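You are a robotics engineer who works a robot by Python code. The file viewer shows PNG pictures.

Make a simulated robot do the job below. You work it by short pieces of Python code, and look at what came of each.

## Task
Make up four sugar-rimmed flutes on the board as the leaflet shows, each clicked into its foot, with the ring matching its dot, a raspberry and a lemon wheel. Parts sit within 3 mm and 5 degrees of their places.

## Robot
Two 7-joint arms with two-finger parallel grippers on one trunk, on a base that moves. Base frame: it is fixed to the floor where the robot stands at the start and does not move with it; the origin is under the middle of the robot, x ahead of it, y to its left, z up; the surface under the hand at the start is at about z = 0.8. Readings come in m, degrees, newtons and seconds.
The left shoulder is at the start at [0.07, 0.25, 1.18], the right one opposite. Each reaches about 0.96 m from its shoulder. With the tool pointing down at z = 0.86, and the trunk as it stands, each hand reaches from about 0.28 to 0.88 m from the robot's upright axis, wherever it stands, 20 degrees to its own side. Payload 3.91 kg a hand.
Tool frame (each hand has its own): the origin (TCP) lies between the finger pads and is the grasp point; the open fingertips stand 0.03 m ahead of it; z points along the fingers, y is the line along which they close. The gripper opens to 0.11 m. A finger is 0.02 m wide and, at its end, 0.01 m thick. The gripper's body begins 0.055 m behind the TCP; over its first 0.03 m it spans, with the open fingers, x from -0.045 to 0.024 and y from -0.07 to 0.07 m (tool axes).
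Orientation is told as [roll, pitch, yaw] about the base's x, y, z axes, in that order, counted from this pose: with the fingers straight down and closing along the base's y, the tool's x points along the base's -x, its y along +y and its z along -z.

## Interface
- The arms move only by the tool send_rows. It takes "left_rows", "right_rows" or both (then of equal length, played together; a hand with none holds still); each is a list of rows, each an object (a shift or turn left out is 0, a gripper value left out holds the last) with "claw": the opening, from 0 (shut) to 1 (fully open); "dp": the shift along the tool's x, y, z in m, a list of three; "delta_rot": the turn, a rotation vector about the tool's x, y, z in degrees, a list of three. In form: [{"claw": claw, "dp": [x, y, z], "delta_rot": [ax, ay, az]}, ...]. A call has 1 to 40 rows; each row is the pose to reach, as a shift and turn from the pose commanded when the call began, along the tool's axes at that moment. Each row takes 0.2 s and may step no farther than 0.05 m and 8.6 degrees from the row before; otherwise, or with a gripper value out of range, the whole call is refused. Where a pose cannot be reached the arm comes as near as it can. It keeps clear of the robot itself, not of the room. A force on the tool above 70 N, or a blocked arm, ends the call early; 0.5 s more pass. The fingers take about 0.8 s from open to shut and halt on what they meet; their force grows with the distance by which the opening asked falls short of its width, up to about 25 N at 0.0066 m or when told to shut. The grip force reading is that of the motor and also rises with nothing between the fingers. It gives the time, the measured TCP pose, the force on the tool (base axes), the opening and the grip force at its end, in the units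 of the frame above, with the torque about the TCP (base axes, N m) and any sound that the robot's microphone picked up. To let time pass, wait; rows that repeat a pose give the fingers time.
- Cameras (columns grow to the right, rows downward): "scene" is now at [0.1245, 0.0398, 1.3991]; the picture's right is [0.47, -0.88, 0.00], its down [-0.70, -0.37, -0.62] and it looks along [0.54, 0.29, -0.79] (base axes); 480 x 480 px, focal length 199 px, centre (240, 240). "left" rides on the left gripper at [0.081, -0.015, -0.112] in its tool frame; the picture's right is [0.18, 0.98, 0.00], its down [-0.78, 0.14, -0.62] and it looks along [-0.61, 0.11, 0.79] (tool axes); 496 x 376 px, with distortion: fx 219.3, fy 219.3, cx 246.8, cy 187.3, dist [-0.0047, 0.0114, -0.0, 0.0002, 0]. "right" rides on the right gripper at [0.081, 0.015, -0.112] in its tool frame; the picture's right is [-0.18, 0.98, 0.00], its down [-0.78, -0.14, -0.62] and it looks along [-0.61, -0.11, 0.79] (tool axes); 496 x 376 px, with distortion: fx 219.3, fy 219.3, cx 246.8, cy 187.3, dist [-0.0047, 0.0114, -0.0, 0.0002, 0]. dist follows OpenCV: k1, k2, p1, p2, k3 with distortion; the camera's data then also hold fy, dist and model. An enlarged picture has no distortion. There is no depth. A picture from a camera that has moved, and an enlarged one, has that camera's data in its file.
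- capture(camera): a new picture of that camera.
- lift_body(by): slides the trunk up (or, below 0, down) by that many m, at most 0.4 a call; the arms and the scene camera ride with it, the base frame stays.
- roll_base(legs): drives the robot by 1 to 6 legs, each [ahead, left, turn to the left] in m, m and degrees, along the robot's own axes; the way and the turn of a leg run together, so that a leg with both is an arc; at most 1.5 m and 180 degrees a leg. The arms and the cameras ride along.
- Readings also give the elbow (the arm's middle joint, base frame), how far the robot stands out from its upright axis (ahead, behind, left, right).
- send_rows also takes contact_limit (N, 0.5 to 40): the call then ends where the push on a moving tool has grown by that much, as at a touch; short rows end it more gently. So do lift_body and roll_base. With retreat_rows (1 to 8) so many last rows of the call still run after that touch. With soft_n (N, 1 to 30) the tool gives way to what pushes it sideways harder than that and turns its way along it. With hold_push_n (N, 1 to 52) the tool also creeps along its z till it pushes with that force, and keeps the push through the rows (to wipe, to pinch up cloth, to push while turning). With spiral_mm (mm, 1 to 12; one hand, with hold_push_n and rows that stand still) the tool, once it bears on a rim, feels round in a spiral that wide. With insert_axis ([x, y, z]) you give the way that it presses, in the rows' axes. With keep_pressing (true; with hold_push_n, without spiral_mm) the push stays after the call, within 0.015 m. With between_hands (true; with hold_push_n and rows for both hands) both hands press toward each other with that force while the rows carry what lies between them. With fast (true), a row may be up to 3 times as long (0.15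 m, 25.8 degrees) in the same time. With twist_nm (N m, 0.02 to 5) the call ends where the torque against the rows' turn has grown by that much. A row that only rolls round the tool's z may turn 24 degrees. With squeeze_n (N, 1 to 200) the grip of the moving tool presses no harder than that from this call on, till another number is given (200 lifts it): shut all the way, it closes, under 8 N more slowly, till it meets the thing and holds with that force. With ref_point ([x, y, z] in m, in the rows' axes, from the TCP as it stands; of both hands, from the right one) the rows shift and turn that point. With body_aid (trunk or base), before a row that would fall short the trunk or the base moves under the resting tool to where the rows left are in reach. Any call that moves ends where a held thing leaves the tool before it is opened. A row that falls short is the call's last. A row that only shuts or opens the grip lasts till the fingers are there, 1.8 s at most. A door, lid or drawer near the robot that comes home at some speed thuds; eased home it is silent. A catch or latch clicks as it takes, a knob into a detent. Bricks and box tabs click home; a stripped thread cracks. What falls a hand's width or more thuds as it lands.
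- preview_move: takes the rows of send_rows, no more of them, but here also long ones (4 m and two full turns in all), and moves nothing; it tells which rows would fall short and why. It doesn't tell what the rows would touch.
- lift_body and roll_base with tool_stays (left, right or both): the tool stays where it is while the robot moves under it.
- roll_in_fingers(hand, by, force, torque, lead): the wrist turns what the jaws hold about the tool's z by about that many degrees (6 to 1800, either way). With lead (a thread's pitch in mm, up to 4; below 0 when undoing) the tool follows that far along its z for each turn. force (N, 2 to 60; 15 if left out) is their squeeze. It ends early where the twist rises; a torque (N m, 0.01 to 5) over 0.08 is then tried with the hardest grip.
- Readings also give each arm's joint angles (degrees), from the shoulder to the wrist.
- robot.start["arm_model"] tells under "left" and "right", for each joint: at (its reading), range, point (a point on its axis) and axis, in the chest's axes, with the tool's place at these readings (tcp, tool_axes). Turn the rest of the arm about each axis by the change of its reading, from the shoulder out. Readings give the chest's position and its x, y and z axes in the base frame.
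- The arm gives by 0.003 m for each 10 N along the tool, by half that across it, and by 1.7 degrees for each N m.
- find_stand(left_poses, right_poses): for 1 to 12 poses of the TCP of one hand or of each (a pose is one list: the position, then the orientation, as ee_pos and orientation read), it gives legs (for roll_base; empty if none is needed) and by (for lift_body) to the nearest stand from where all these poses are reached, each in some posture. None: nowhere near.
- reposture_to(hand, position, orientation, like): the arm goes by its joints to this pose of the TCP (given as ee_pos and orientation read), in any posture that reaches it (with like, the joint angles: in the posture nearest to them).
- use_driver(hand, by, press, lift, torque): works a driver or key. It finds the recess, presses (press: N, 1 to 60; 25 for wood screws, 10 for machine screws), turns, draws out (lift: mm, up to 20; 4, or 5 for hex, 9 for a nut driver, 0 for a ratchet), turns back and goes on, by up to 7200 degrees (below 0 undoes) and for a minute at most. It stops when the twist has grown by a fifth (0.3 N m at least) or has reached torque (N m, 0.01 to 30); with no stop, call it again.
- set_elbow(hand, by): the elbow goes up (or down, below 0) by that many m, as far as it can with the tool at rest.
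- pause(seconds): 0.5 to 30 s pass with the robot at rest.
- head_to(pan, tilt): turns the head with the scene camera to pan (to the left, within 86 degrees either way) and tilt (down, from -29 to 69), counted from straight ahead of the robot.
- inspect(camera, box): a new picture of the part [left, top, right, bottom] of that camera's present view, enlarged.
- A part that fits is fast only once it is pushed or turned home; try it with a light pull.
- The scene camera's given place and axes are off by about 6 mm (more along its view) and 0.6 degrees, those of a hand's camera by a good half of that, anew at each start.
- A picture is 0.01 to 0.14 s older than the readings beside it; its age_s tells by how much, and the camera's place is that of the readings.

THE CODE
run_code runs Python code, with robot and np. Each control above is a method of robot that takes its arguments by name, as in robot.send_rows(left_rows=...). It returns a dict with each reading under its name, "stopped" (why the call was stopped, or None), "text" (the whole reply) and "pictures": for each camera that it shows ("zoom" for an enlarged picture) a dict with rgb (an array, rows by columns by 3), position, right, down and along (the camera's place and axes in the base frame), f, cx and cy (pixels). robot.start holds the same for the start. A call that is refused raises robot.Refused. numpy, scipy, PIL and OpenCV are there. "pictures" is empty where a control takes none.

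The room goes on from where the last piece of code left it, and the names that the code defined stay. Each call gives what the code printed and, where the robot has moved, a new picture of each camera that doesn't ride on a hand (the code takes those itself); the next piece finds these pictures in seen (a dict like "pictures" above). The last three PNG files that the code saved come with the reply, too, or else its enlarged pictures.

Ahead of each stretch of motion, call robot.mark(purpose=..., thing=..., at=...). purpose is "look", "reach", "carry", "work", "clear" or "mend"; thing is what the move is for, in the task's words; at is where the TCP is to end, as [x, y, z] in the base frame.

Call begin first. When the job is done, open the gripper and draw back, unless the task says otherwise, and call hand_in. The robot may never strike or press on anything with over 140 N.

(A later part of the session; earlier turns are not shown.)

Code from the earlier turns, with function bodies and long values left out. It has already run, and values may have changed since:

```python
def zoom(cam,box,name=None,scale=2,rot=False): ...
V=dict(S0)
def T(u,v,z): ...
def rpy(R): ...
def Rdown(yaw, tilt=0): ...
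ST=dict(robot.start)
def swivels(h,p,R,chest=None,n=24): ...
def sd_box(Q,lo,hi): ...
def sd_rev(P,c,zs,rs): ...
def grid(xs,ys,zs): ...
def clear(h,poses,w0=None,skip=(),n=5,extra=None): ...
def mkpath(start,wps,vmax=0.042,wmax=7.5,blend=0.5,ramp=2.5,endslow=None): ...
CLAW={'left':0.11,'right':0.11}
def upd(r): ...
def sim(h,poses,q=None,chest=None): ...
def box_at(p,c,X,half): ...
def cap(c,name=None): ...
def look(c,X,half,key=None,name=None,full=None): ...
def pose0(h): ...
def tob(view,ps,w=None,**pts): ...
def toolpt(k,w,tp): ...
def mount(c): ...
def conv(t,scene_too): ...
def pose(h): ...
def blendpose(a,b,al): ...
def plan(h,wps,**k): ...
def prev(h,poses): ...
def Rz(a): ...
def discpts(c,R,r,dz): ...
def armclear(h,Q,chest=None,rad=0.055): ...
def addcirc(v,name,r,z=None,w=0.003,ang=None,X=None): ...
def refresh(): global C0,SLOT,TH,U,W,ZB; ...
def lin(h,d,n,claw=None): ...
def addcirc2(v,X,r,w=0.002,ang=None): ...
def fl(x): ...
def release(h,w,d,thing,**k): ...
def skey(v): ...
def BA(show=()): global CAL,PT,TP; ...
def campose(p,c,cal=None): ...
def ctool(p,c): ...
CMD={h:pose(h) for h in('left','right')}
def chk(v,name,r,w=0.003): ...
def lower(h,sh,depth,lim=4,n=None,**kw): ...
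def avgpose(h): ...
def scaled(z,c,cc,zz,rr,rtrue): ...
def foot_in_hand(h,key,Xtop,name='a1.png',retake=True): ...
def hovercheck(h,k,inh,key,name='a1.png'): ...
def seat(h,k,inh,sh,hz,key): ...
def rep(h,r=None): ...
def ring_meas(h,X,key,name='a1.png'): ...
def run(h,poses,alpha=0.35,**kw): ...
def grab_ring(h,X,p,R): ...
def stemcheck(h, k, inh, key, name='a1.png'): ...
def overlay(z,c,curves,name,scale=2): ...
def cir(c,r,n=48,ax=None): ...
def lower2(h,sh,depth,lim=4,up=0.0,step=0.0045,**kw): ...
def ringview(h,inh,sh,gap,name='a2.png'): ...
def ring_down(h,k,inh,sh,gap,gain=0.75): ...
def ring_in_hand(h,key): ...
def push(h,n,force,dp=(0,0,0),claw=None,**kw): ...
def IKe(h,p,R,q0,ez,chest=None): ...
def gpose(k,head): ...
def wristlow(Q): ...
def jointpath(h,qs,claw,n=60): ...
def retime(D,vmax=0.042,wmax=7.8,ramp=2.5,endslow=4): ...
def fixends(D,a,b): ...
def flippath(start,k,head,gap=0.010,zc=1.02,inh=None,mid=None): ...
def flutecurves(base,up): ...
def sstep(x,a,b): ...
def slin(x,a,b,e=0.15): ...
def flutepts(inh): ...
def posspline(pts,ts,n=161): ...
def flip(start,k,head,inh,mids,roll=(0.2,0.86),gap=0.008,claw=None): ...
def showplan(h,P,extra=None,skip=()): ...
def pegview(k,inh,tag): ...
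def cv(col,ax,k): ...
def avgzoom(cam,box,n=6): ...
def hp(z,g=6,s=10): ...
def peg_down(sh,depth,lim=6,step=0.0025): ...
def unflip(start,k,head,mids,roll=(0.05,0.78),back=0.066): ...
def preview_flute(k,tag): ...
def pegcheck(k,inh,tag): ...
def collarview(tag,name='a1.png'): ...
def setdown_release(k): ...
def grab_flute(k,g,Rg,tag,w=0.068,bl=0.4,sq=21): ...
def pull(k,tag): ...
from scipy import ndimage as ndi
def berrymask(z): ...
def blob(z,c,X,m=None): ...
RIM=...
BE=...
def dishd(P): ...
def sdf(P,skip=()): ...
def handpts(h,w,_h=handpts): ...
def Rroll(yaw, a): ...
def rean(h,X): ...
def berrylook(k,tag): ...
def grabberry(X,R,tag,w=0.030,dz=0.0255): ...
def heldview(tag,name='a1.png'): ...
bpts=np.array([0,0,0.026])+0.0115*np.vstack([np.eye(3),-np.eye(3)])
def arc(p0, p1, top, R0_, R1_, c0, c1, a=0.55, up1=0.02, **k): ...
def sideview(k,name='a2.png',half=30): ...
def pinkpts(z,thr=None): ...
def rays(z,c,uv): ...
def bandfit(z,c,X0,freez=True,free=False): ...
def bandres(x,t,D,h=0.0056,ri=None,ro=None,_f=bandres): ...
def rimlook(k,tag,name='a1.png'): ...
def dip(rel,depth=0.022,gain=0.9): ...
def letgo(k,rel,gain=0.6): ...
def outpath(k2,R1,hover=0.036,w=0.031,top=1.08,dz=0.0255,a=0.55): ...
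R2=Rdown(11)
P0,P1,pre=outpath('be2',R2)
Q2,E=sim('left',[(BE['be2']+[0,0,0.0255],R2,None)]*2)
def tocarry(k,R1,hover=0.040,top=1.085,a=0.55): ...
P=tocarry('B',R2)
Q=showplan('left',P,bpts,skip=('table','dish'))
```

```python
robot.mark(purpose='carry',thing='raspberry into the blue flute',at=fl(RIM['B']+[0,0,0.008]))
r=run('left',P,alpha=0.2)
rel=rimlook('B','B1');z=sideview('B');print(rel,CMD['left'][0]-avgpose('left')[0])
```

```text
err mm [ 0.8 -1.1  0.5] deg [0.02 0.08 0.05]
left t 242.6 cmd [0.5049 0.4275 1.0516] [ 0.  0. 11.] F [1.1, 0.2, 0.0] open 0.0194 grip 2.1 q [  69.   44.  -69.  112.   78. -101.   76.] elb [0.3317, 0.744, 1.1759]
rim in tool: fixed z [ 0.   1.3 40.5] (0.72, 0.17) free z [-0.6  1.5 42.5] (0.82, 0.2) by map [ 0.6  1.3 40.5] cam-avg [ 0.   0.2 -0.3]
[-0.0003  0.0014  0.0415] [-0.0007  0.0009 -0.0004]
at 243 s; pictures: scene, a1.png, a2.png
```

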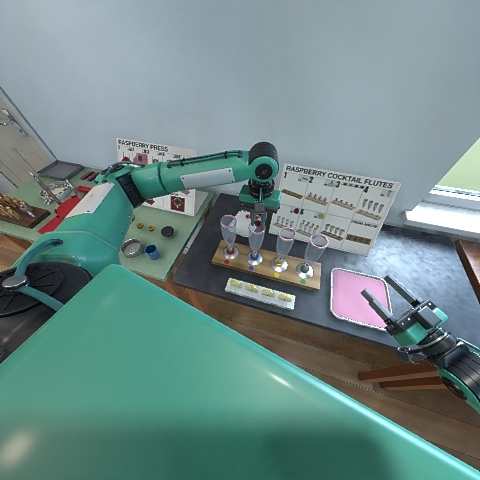

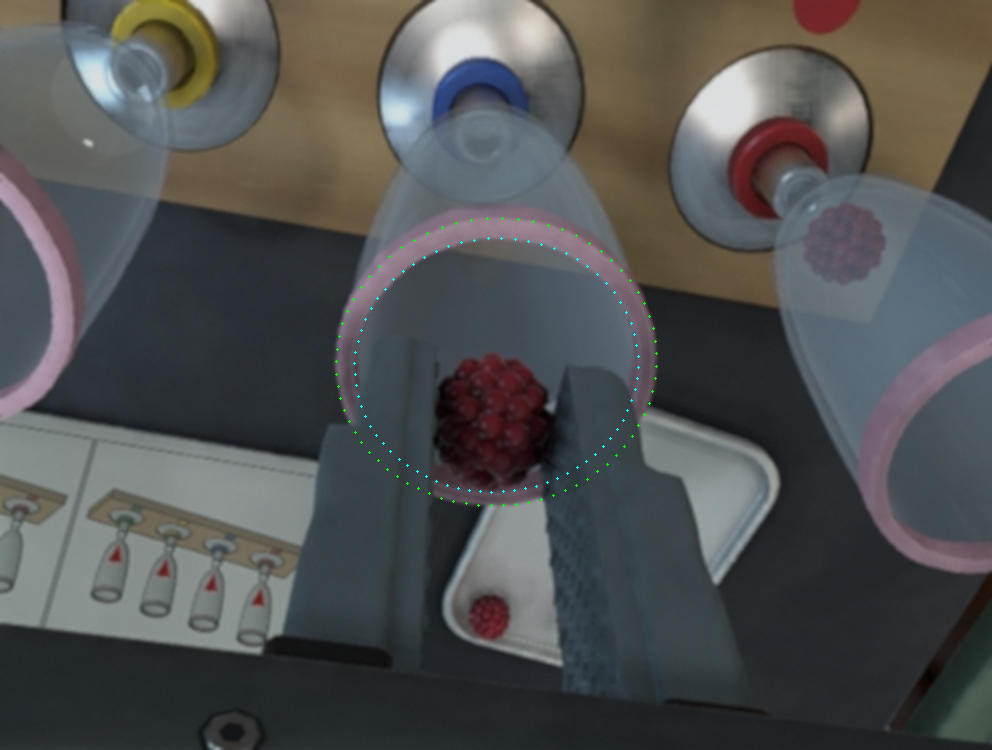

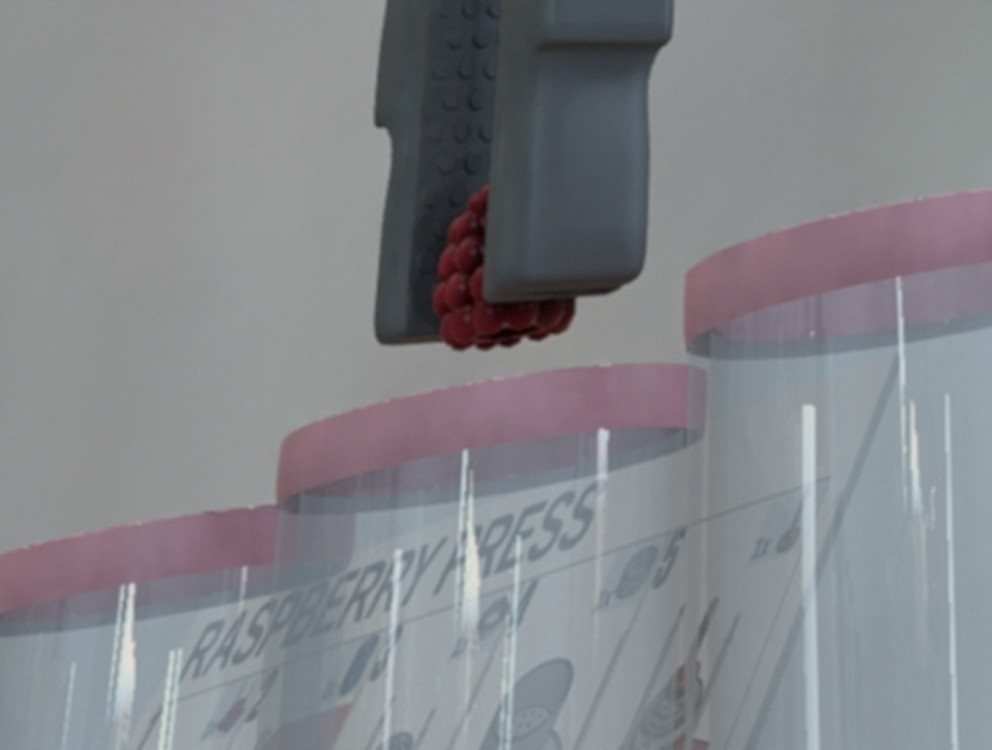

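```python
def dip(rel,depth=0.0215,relax=0.8):
    p,R=CMD['left'];sh=R@np.r_[rel[:2],0]-relax*(p-avgpose('left')[0]);sh[2]=0;d=rel[2]-0.03+depth;n=int(np.ceil(d/0.0045));print('shift',sh)
    zs=np.linspace(0,d,n+1)[1:]
    return run('left',[(p+sh-[0,0,z],R,None) for z in zs],contact_limit=2.5,alpha=0.2)
r=dip(rel)
rel=rimlook('B','B2');z=sideview('B');print(rel)
```

```text
shift [0.0006 0.0007 0.    ]
err mm [ 1.9 -0.3 -0.7] deg [-0.07  0.12  0.02]
left t 244.6 cmd [0.5058 0.4281 1.0184] [-0.  0. 11.] F [-0.4, 0.3, -0.5] open 0.0194 grip 2.6 q [ 66.  44. -70. 111.  75. -98.  75.] elb [0.3227, 0.7463, 1.1603]
rim in tool: fixed z [1.7 1.5 6.4] (0.68, 0.19) free z [1.  1.7 8.2] (0.78, 0.23) by map [2.6 0.4 6.4] cam-avg [ 0.1  0.6 -0.2]
[0.0013 0.0016 0.0073]
at 245 s; pictures: scene, a1.png, a2.png
```

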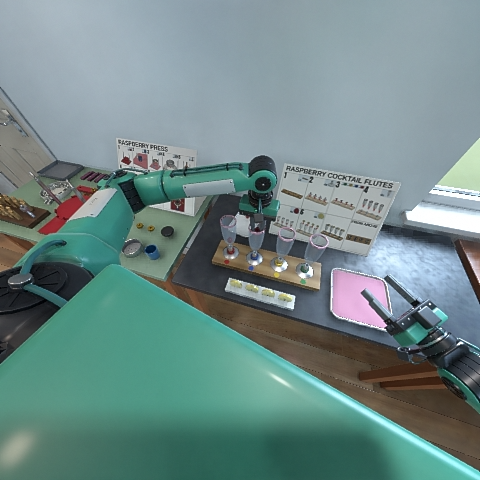

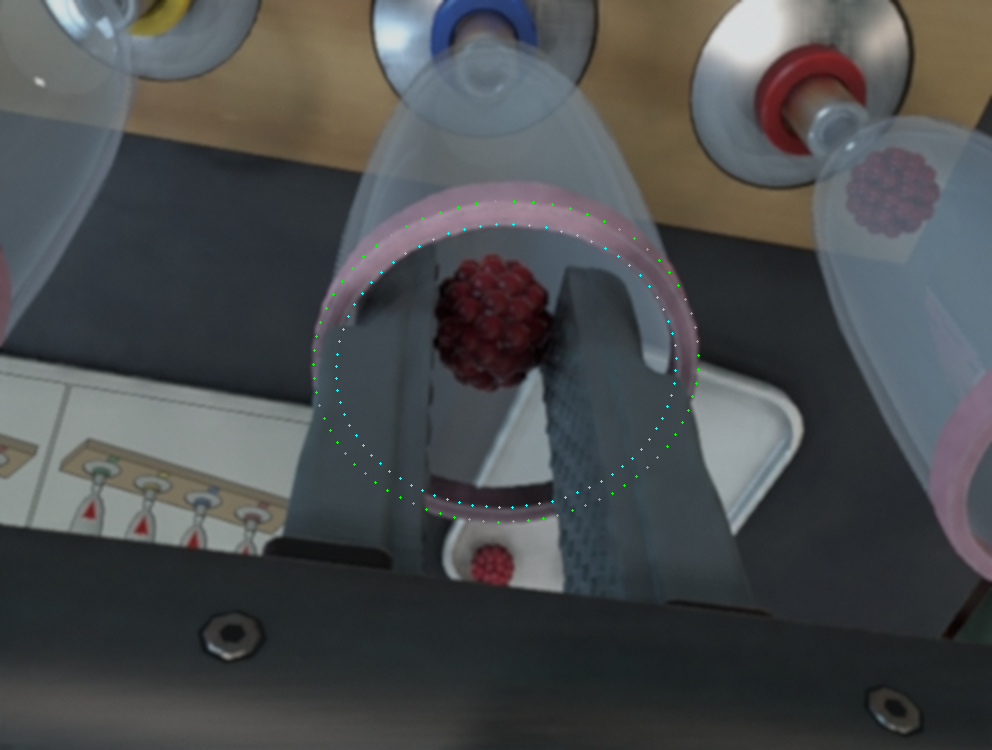

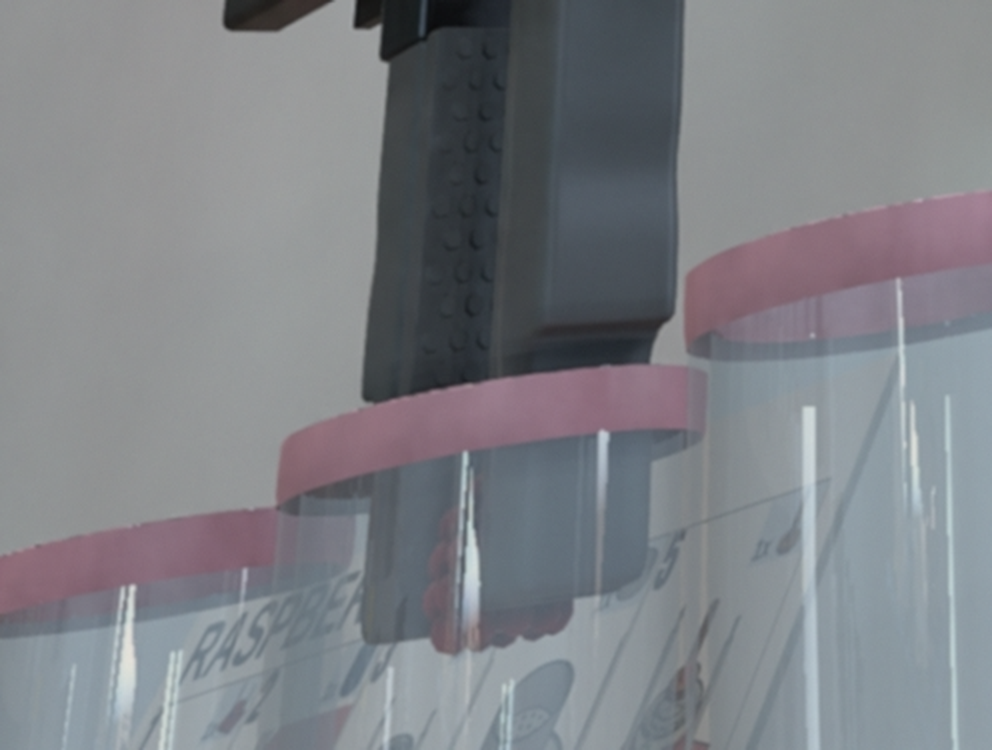

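```python
r=letgo('B',rel,0.9);rel=rimlook('B','B3','a3.png')
R3=Rdown(4)
P0,P1,pre=outpath('be3',R3)
Q=showplan('left',P1);print(np.array([q[0] for q in P0+P1]).round(3))
Q2,E=sim('left',[(BE['be3']+[0,0,0.0255],R3,None)]*2,q=Q[-1]);print(armclear('left',Q2,rad=0.045))
```

```text
err mm [ 0.1 -1.2 -0.6] deg [ 0.02  0.21 -0.02]
left t 245.3 cmd [0.5044 0.4291 1.0184] [ 0.   0.1 11. ] F [0.1, 1.1, -0.3] open 0.0227 grip 0.1 q [ 66.  44. -70. 111.  75. -98.  75.] elb [0.3232, 0.7474, 1.1633]
   heard : thud
rim in tool: fixed z [-0.2 -0.2  6.4] (0.6, 0.2) free z [-1.   0.   8.4] (0.69, 0.22) by map [-0.1 -0.4  6.4] cam-avg [-0.1  0.4 -1.3]
12 rows [(('tip', 'be3'), 25, 11), (('tip', 'be4'), 25, 11), (('tip', 'FB'), 31, 0), (('tip', 'dish'), 35, 11), (('body', 'leaf'), 42, 8), (('tip', 'table'), 44, 11)]
[[  70.   44.  -68.  110.   80. -102.   74.]
 [  73.   40.  -69.   77.   75.  -96.   41.]
 [  66.   31.  -73.   53.   71.  -81.   25.]] [ 65.  31. -73.  52.  71. -80.  24.] elbow [0.37 0.67 1.13] 0.0 (np.float64(0.073), 'FR', 11) every row is in reach
[[0.504 0.429 1.021]
 [0.504 0.429 1.026]
 [0.504 0.429 1.033]
 [0.504 0.429 1.043]
 [0.504 0.429 1.056]
 [0.512 0.434 1.07 ]
 [0.539 0.451 1.084]
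 [0.573 0.473 1.085]
 [0.607 0.494 1.078]
 [0.639 0.514 1.064]
 [0.667 0.532 1.042]
 [0.689 0.545 1.01 ]
 [0.702 0.554 0.973]
 [0.71  0.559 0.934]
 [0.713 0.561 0.903]
 [0.714 0.562 0.883]
 [0.714 0.562 0.874]]
(np.float64(0.051), 'FR', 1)
at 245 s; pictures: scene, a1.png, a2.png, a3.png
```

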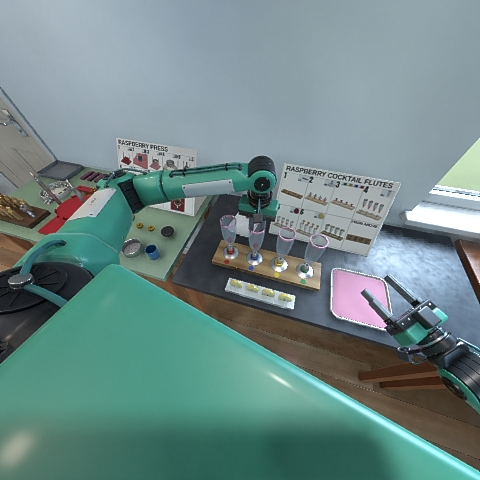

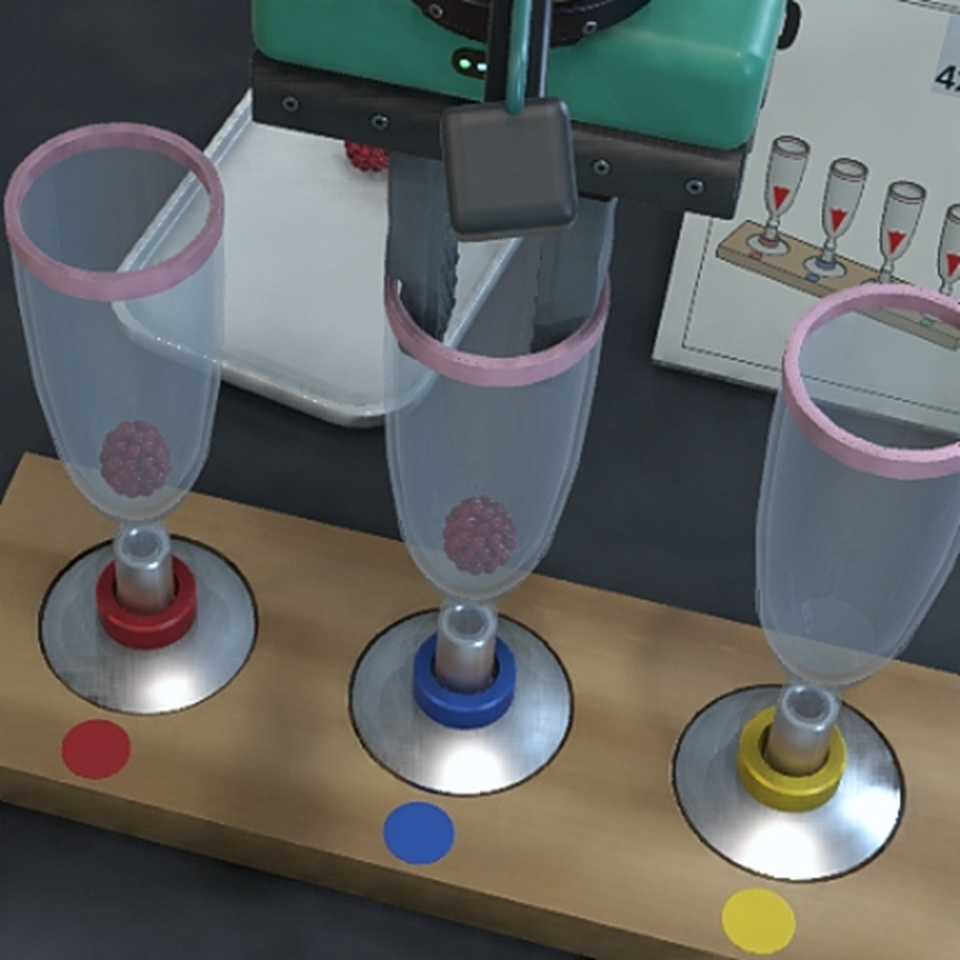

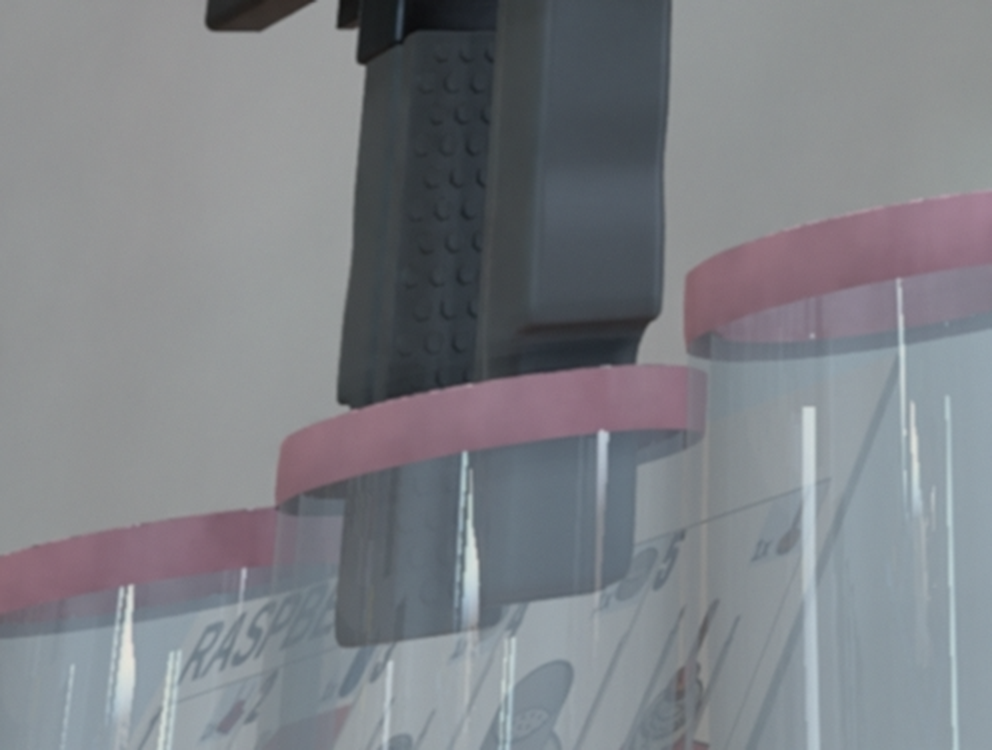

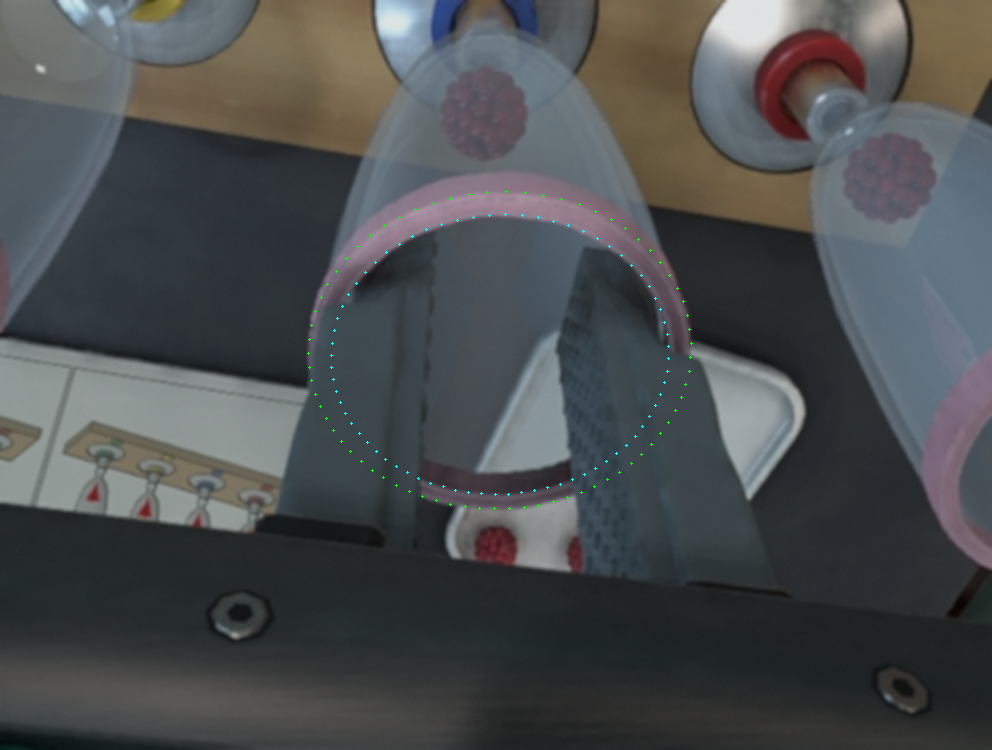

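```python
robot.mark(purpose='reach',thing='third raspberry',at=fl(BE['be3']+[0,0,0.027]))
r=run('left',P0+P1)
KB='be3';X=berrylook('be3','be3a')
z=look('l',BE['be4'],45,'lbe4b','a2.png')
z=look('s',BE['be4'],14,'sbe4b','a3.png')
```

```text
err mm [ 1.5 -0.8 -0.1] deg [-0.08  0.19 -0.06]
left t 249.3 cmd [0.7147 0.5613 0.8735] [-0.   0.1  4. ] F [-0.7, 0.3, -0.6] open 0.0306 grip 0.0 q [ 65.  31. -72.  53.  70. -81.  25.] elb [0.3654, 0.6734, 1.1326]
berry by camera [0.7127 0.5601 0.812 ] re-anchored [0.7128 0.5607 0.8124] map [0.7142 0.5616 0.812 ] size [0.0204 0.0203 0.0216] in tool [0.0027 0.0002 0.061 ]
at 249 s; pictures: scene, a1.png, a2.png, a3.png
```

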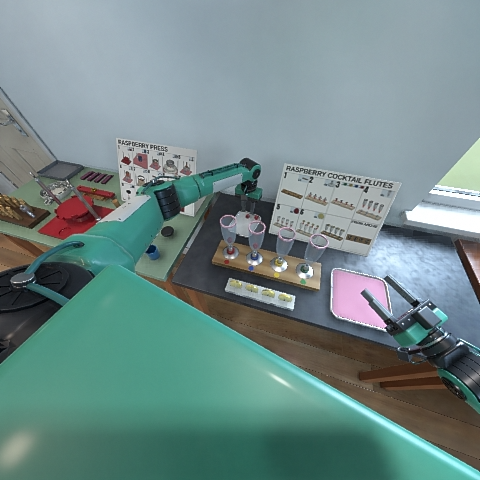

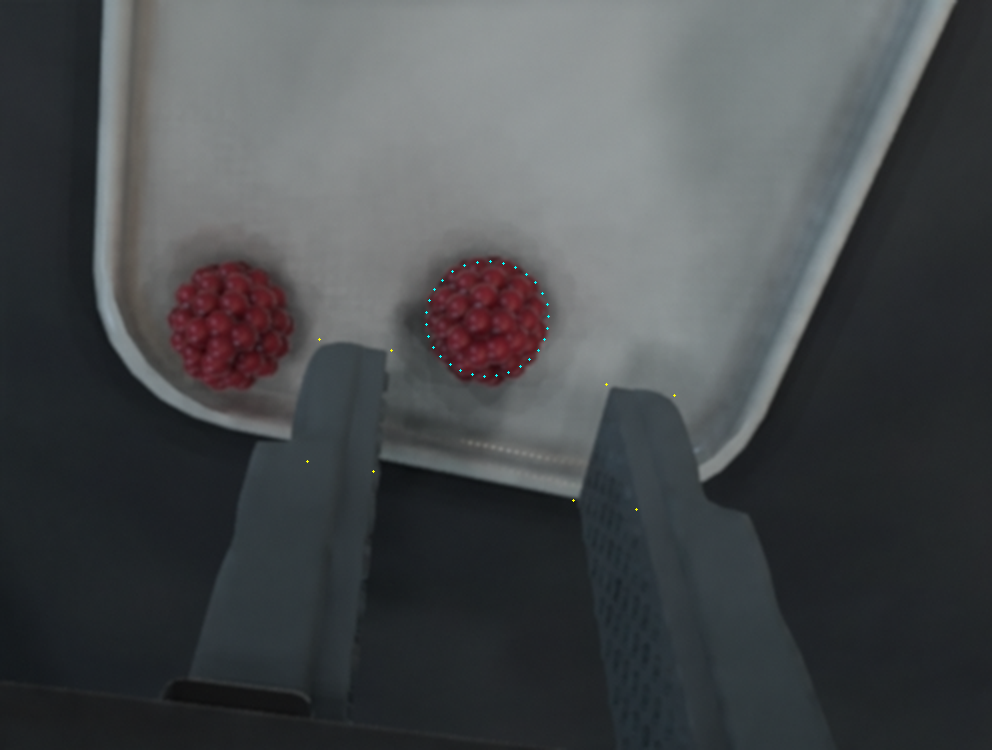

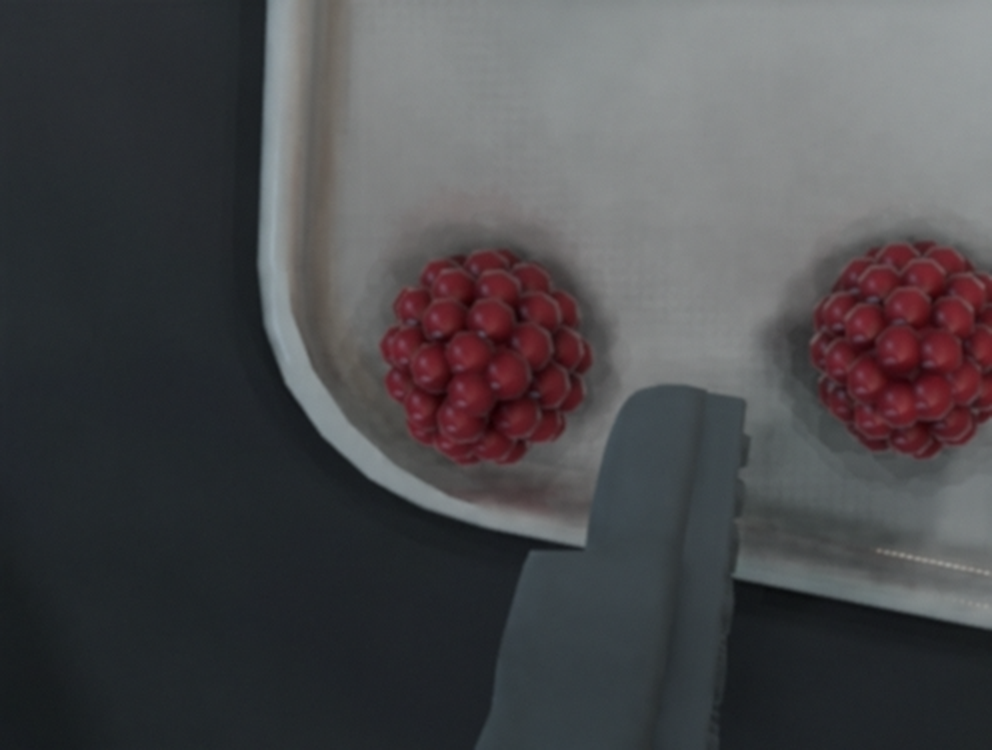

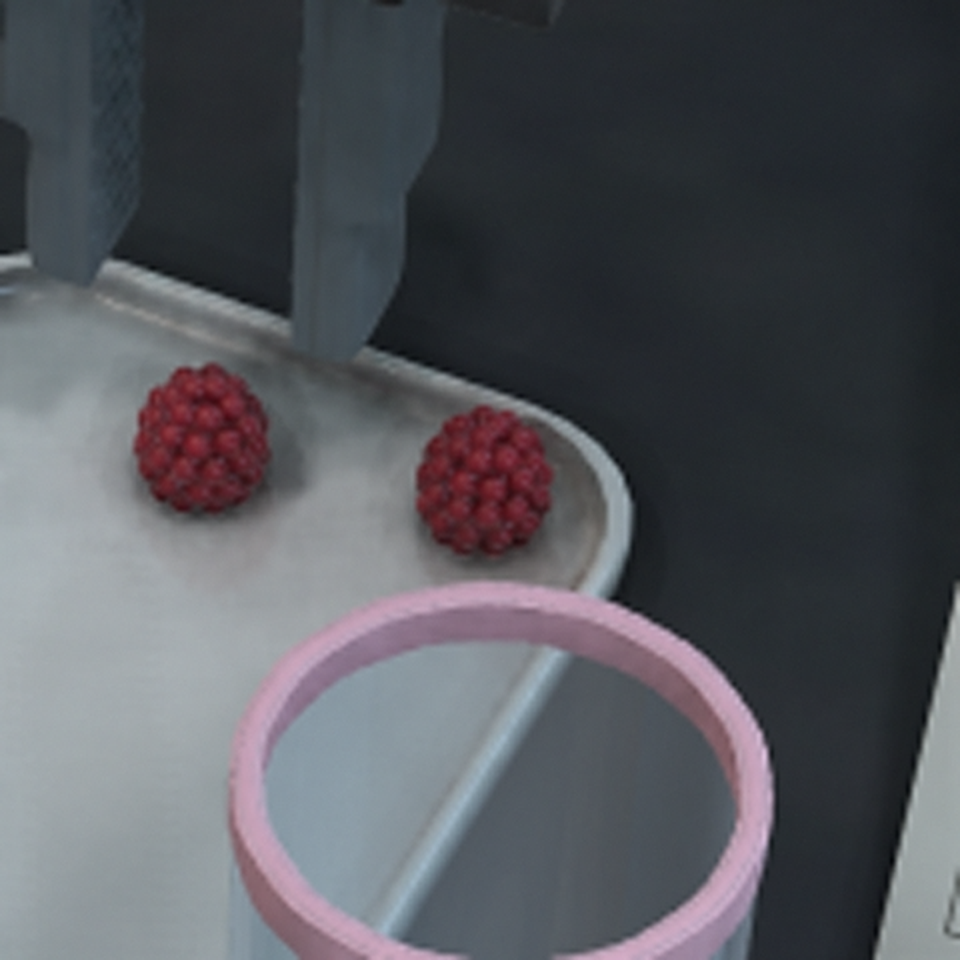

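```python
r=grabberry(np.array([0.7130,0.5608,0.812]),R3,'be3b',dz=0.027)
BE.pop('be3')
z=look('l',BE['be4']+[0,-0.005,0],55,'lbe4c','a2.png')
P=tocarry('Y',Rdown(8),a=0.5);Q=showplan('left',P,bpts,skip=('table','dish'));print(np.array([q[0] for q in P]).round(3))
```

```text
5 [(('tip', 'be4'), 6, 3), (('tip', 'table'), 10, 4), (('fing', 'be4'), 16, 4), (('tip', 'dish'), 16, 3)]
err mm [ 1.5 -1.4  1.5] deg [ 0.21 -0.07  0.07]
left t 251.7 cmd [0.7135 0.5603 0.8395] [ 0.1 -0.   4. ] F [0.1, -0.3, 0.8] open 0.0191 grip 2.3 q [ 63.  29. -73.  50.  70. -77.  24.] elb [0.3651, 0.6638, 1.1194]
16 rows [(('held', 'FY'), 4, 15), (('tip', 'be4'), 11, 0), (('tip', 'FY'), 12, 15), (('held', 'be4'), 21, 0), (('fing', 'be4'), 22, 0), (('body', 'leaf'), 36, 3)]
[[  63.   29.  -73.   48.   70.  -77.   23.]
 [  72.   36.  -70.   70.   73.  -93.   36.]
 [  74.   34.  -69.   98.   78. -103.   69.]
 [  70.   30.  -71.  104.   75. -102.   78.]] [  70.   30.  -71.  104.   75. -102.   78.] elbow [0.38 0.66 1.17] 0.0 (np.float64(0.053), 'FR', 0) every row is in reach
[[0.714 0.56  0.844]
 [0.713 0.56  0.856]
 [0.712 0.558 0.886]
 [0.707 0.553 0.928]
 [0.699 0.543 0.968]
 [0.687 0.528 1.006]
 [0.669 0.507 1.038]
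 [0.646 0.479 1.061]
 [0.621 0.448 1.074]
 [0.594 0.415 1.081]
 [0.568 0.384 1.083]
 [0.548 0.359 1.078]
 [0.533 0.342 1.069]
 [0.526 0.333 1.059]
 [0.523 0.33  1.054]
 [0.523 0.33  1.052]]
at 252 s; pictures: scene, a1.png, a2.png
```

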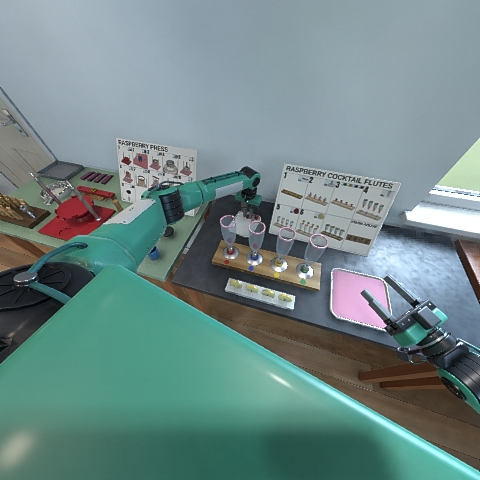

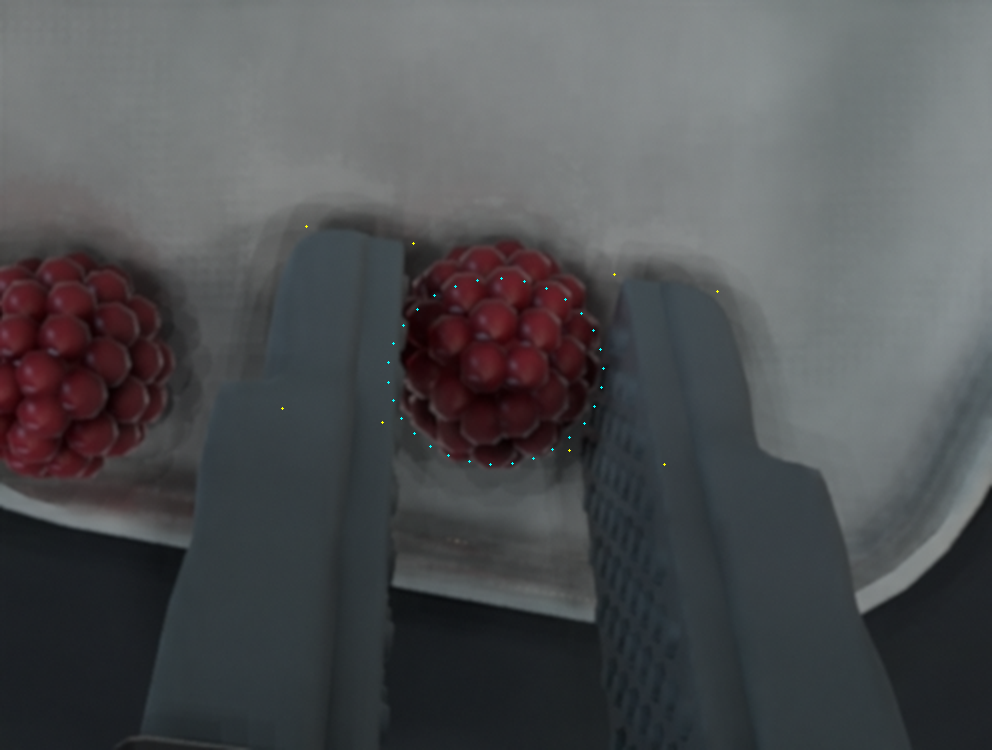

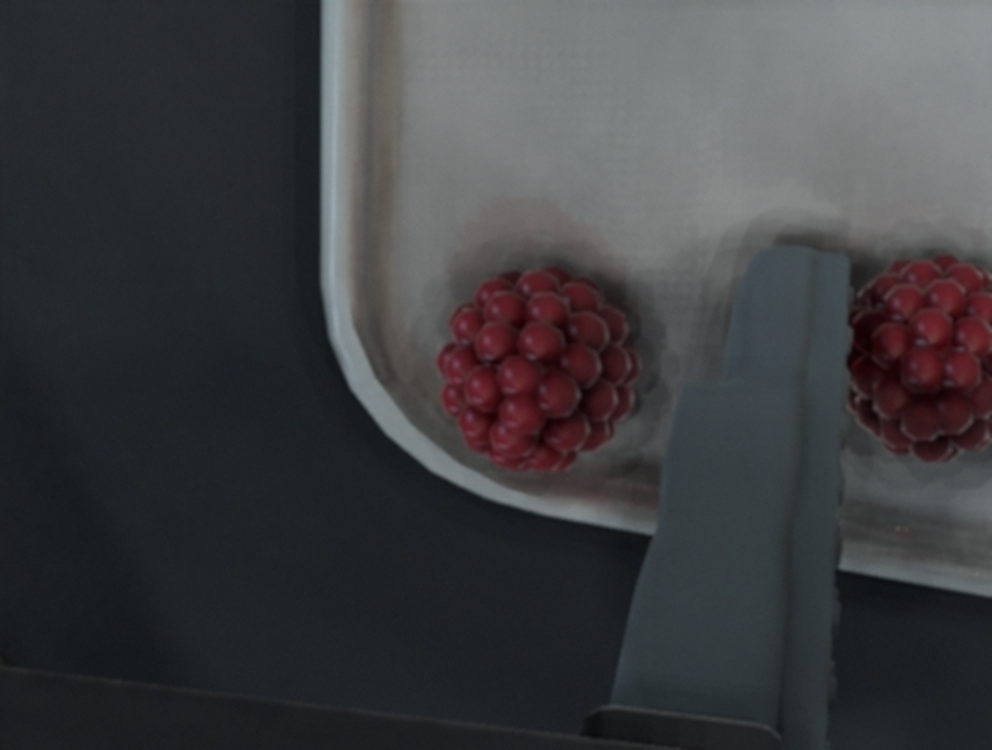

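```python
X0=np.array([0.713,0.5608,0.812])
zs3=look('s',X0+[0,0,0.004],12,'sbe3b')
pa,Ra=avgpose('left');w=ST['left_opening']
tips=np.array([[x,s*(w/2+t),0.03] for x in(-.01,.01) for s in(-1,1) for t in(0,.01)])
overlay(zs3,'s',[(pa+tips@Ra.T,'yellow'),(cir(X0,0.0102,30),'cyan')],'a1.png')
for tag in('lbe1b','lbe2b','lbe3b'):
    z=V[tag];m=berrymask(z);lab,n=ndi.label(m);i=lab[int(z['rgb'].shape[0]/2),int(z['rgb'].shape[1]/2)];yy,xx=np.nonzero(lab==i);print(tag,xx.mean(),yy.mean(),yy.min(),yy.max(),z['f'])
```

```text
lbe1b 248.60195738354807 187.51573339940535 132 244 822.5
lbe2b 253.24328882642305 184.92185523541812 134 241 822.5
lbe3b 248.94043345299826 174.34077915170855 121 231 822.5
at 252 s; pictures: a1.png
```

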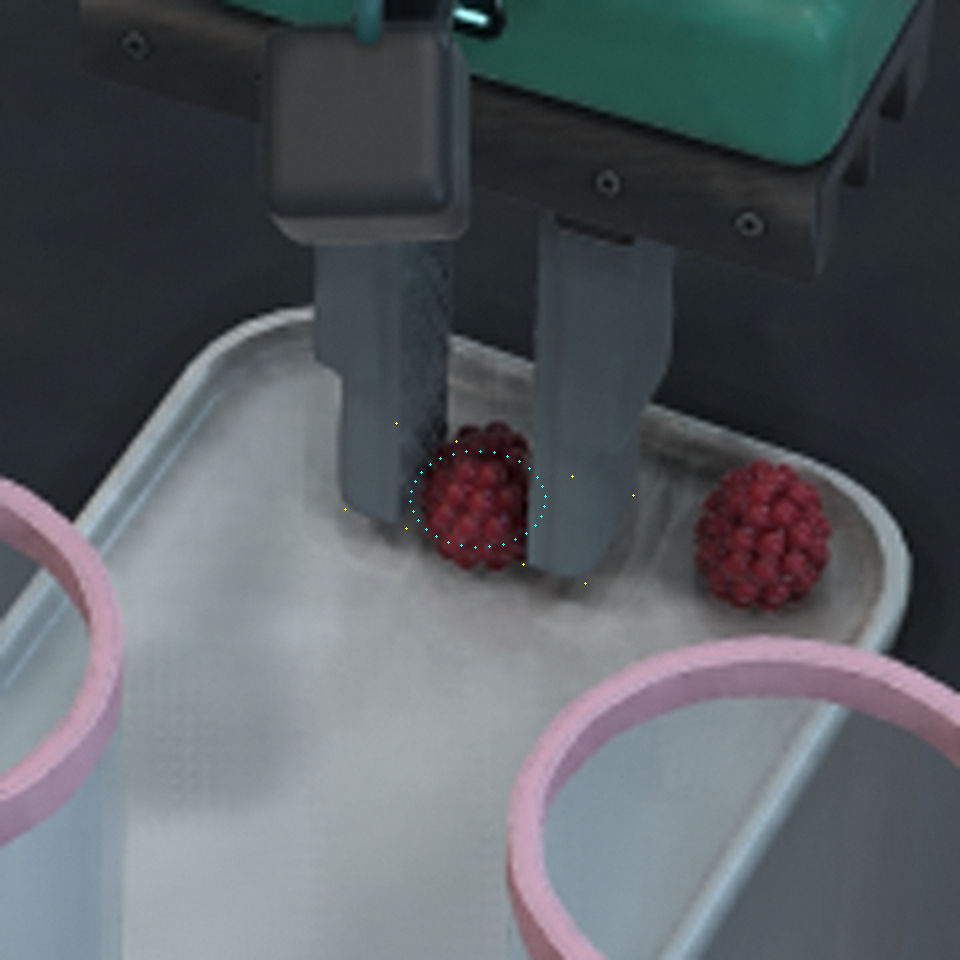

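```python
robot.mark(purpose='carry',thing='raspberry into the yellow flute',at=fl(RIM['Y']+[0,0,0.006]))
r=run('left',P,alpha=0.2)
rel=rimlook('Y','Y1');z=sideview('Y',half=36);print(rel,CMD['left'][0]-avgpose('left')[0])
```

```text
err mm [-1.4 -1.2 -0.7] deg [ 0.04 -0.08  0.23]
left t 255.2 cmd [0.5231 0.3295 1.0514] [ 0. -0.  8.] F [0.9, -0.1, 0.0] open 0.0191 grip 2.3 q [  73.   30.  -74.  105.   77. -100.   80.] elb [0.3839, 0.6696, 1.1794]
rim in tool: fixed z [-2.   0.9 39.3] (0.77, 0.22) free z [-1.9  0.8 38.7] (0.78, 0.22) by map [-1.5  1.  39.3] cam-avg [ 0.4 -0.3 -1.1]
[-0.002   0.0009  0.039 ] [0.0011 0.001  0.0006]
at 255 s; pictures: scene, a1.png, a2.png
```

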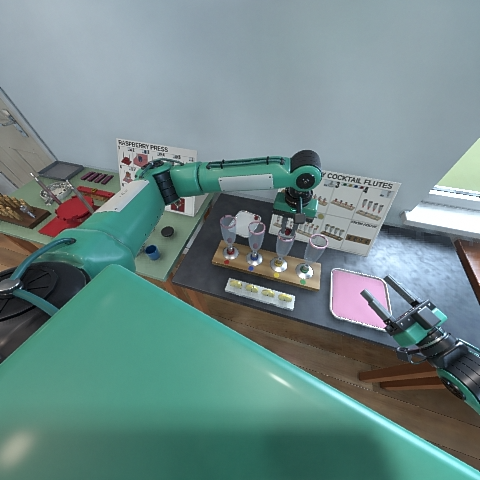

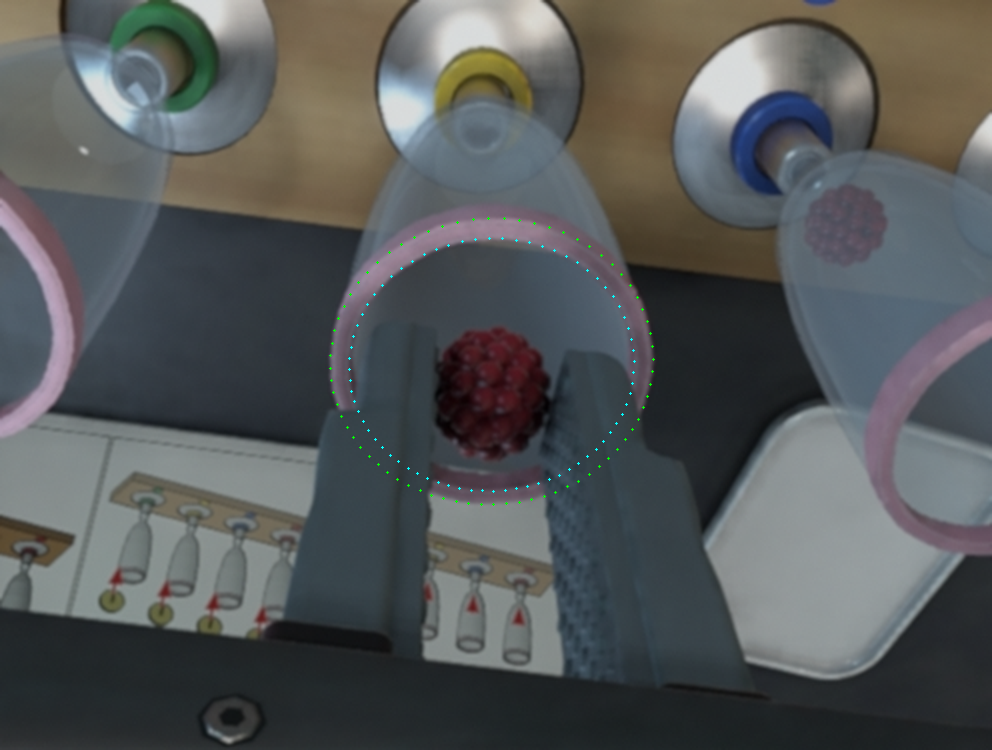

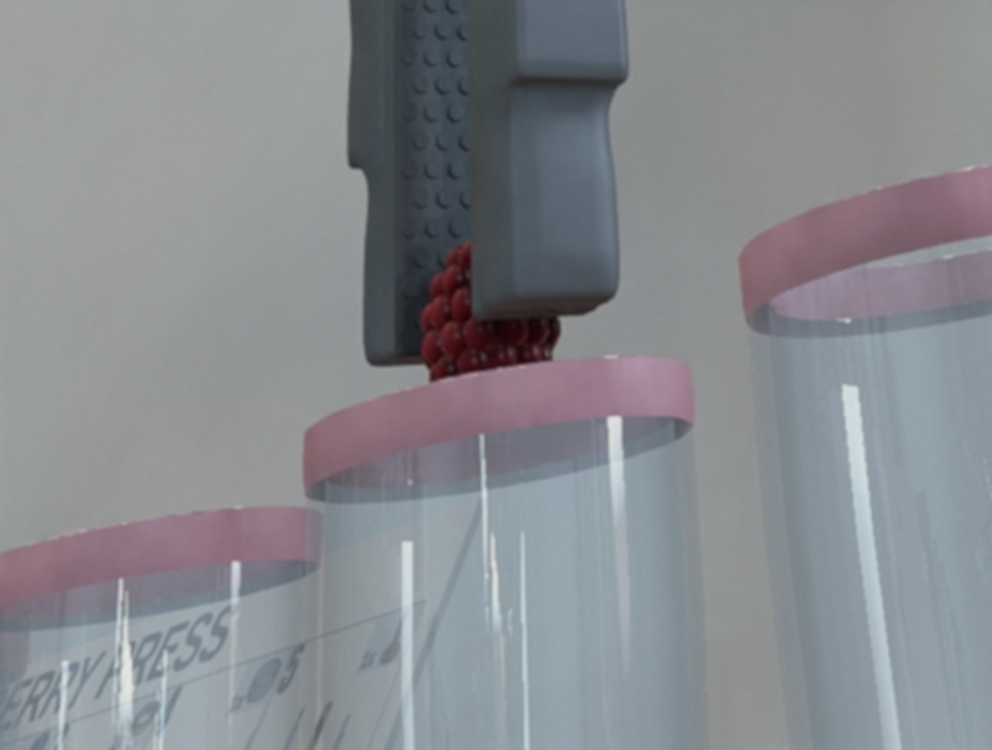

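```python
r=dip(rel,depth=0.0247,relax=0.4)
rel=rimlook('Y','Y2');z=sideview('Y',half=36);print(rel)
```

```text
shift [0.0014 0.0007 0.    ]
err mm [-2.1  0.3 -1. ] deg [ 0.09 -0.05  0.2 ]
left t 257.1 cmd [0.5241 0.3302 1.0175] [ 0.  -0.   8.1] F [0.7, 0.0, 0.5] open 0.0191 grip 2.4 q [ 71.  31. -76. 104.  75. -97.  79.] elb [0.3785, 0.6728, 1.1668]
rim in tool: fixed z [-0.5 -1.2  5.1] (0.57, 0.24) free z [-1.5 -1.   7.6] (0.67, 0.21) by map [-0.9 -0.9  5.1] cam-avg [-0.3  0.1 -0.6]
[-0.001  -0.0011  0.0064]
at 257 s; pictures: scene, a1.png, a2.png
```

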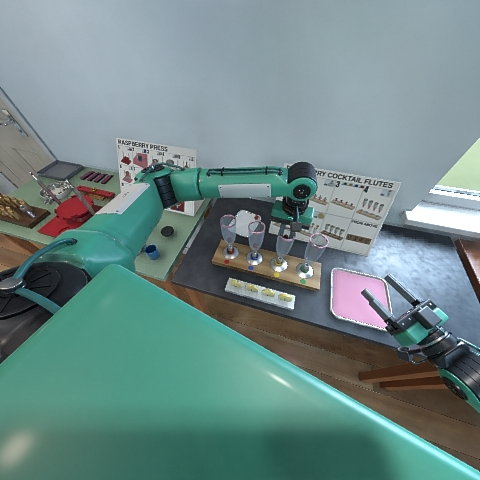

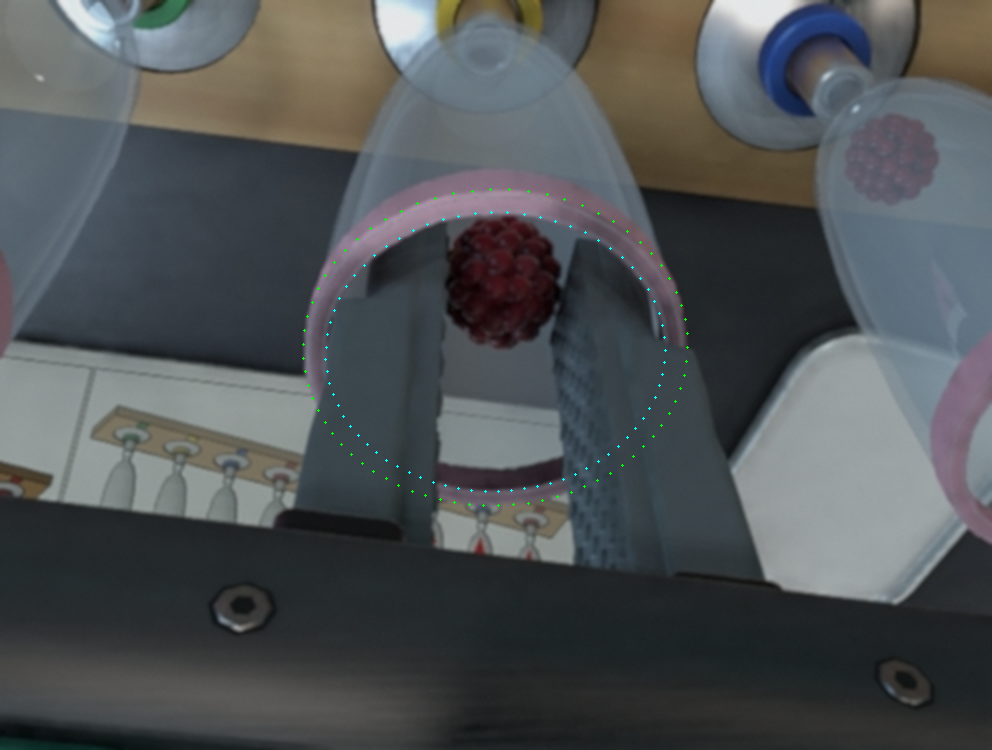

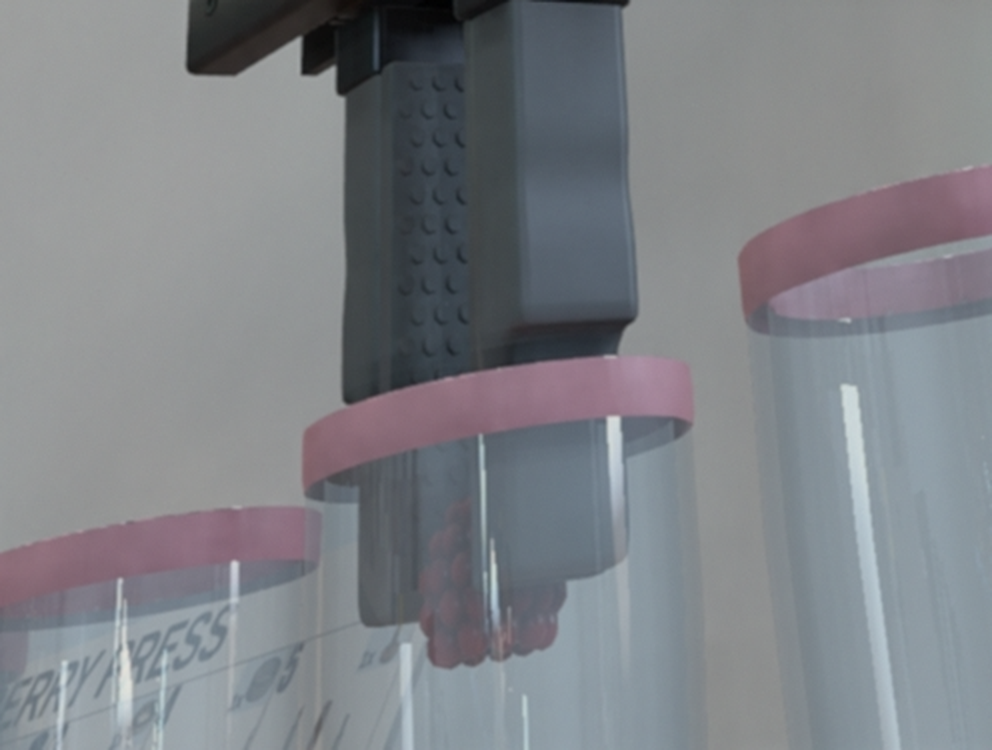

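```python
def letgo2(k,rel,gain=0.8,dn=0.002):
    p,R=CMD['left'];sh=gain*(R@np.r_[rel[:2],0]);sh[2]=-dn
    robot.mark(purpose='clear',thing='raspberry',at=fl(p+[0,0,0.04]))
    w=ST['left_opening']+0.0033
    r=run('left',[(p+sh,R,None),(p+sh,R,w)],alpha=0.1)
    z=look('s',RIM[k]-[0,0,0.08],40,'sdrop'+k,'a1.png');sideview(k,half=36);return r
r=letgo2('Y',rel);rel=rimlook('Y','Y3','a3.png')
```

```text
err mm [-1.4  0.1  0.1] deg [0.06 0.04 0.09]
left t 257.8 cmd [0.5248 0.3295 1.0155] [ 0.  -0.   8.1] F [0.4, 0.0, -0.2] open 0.0225 grip 0.0 q [ 71.  30. -76. 104.  75. -97.  79.] elb [0.3822, 0.6717, 1.1677]
rim in tool: fixed z [0.3 0.1 4. ] (0.55, 0.21) free z [-0.4  0.2  5.8] (0.64, 0.2) by map [0.2 0.2 4. ] cam-avg [ 0.4  1.1 -0.9]
at 258 s; pictures: scene, a1.png, a2.png, a3.png
```

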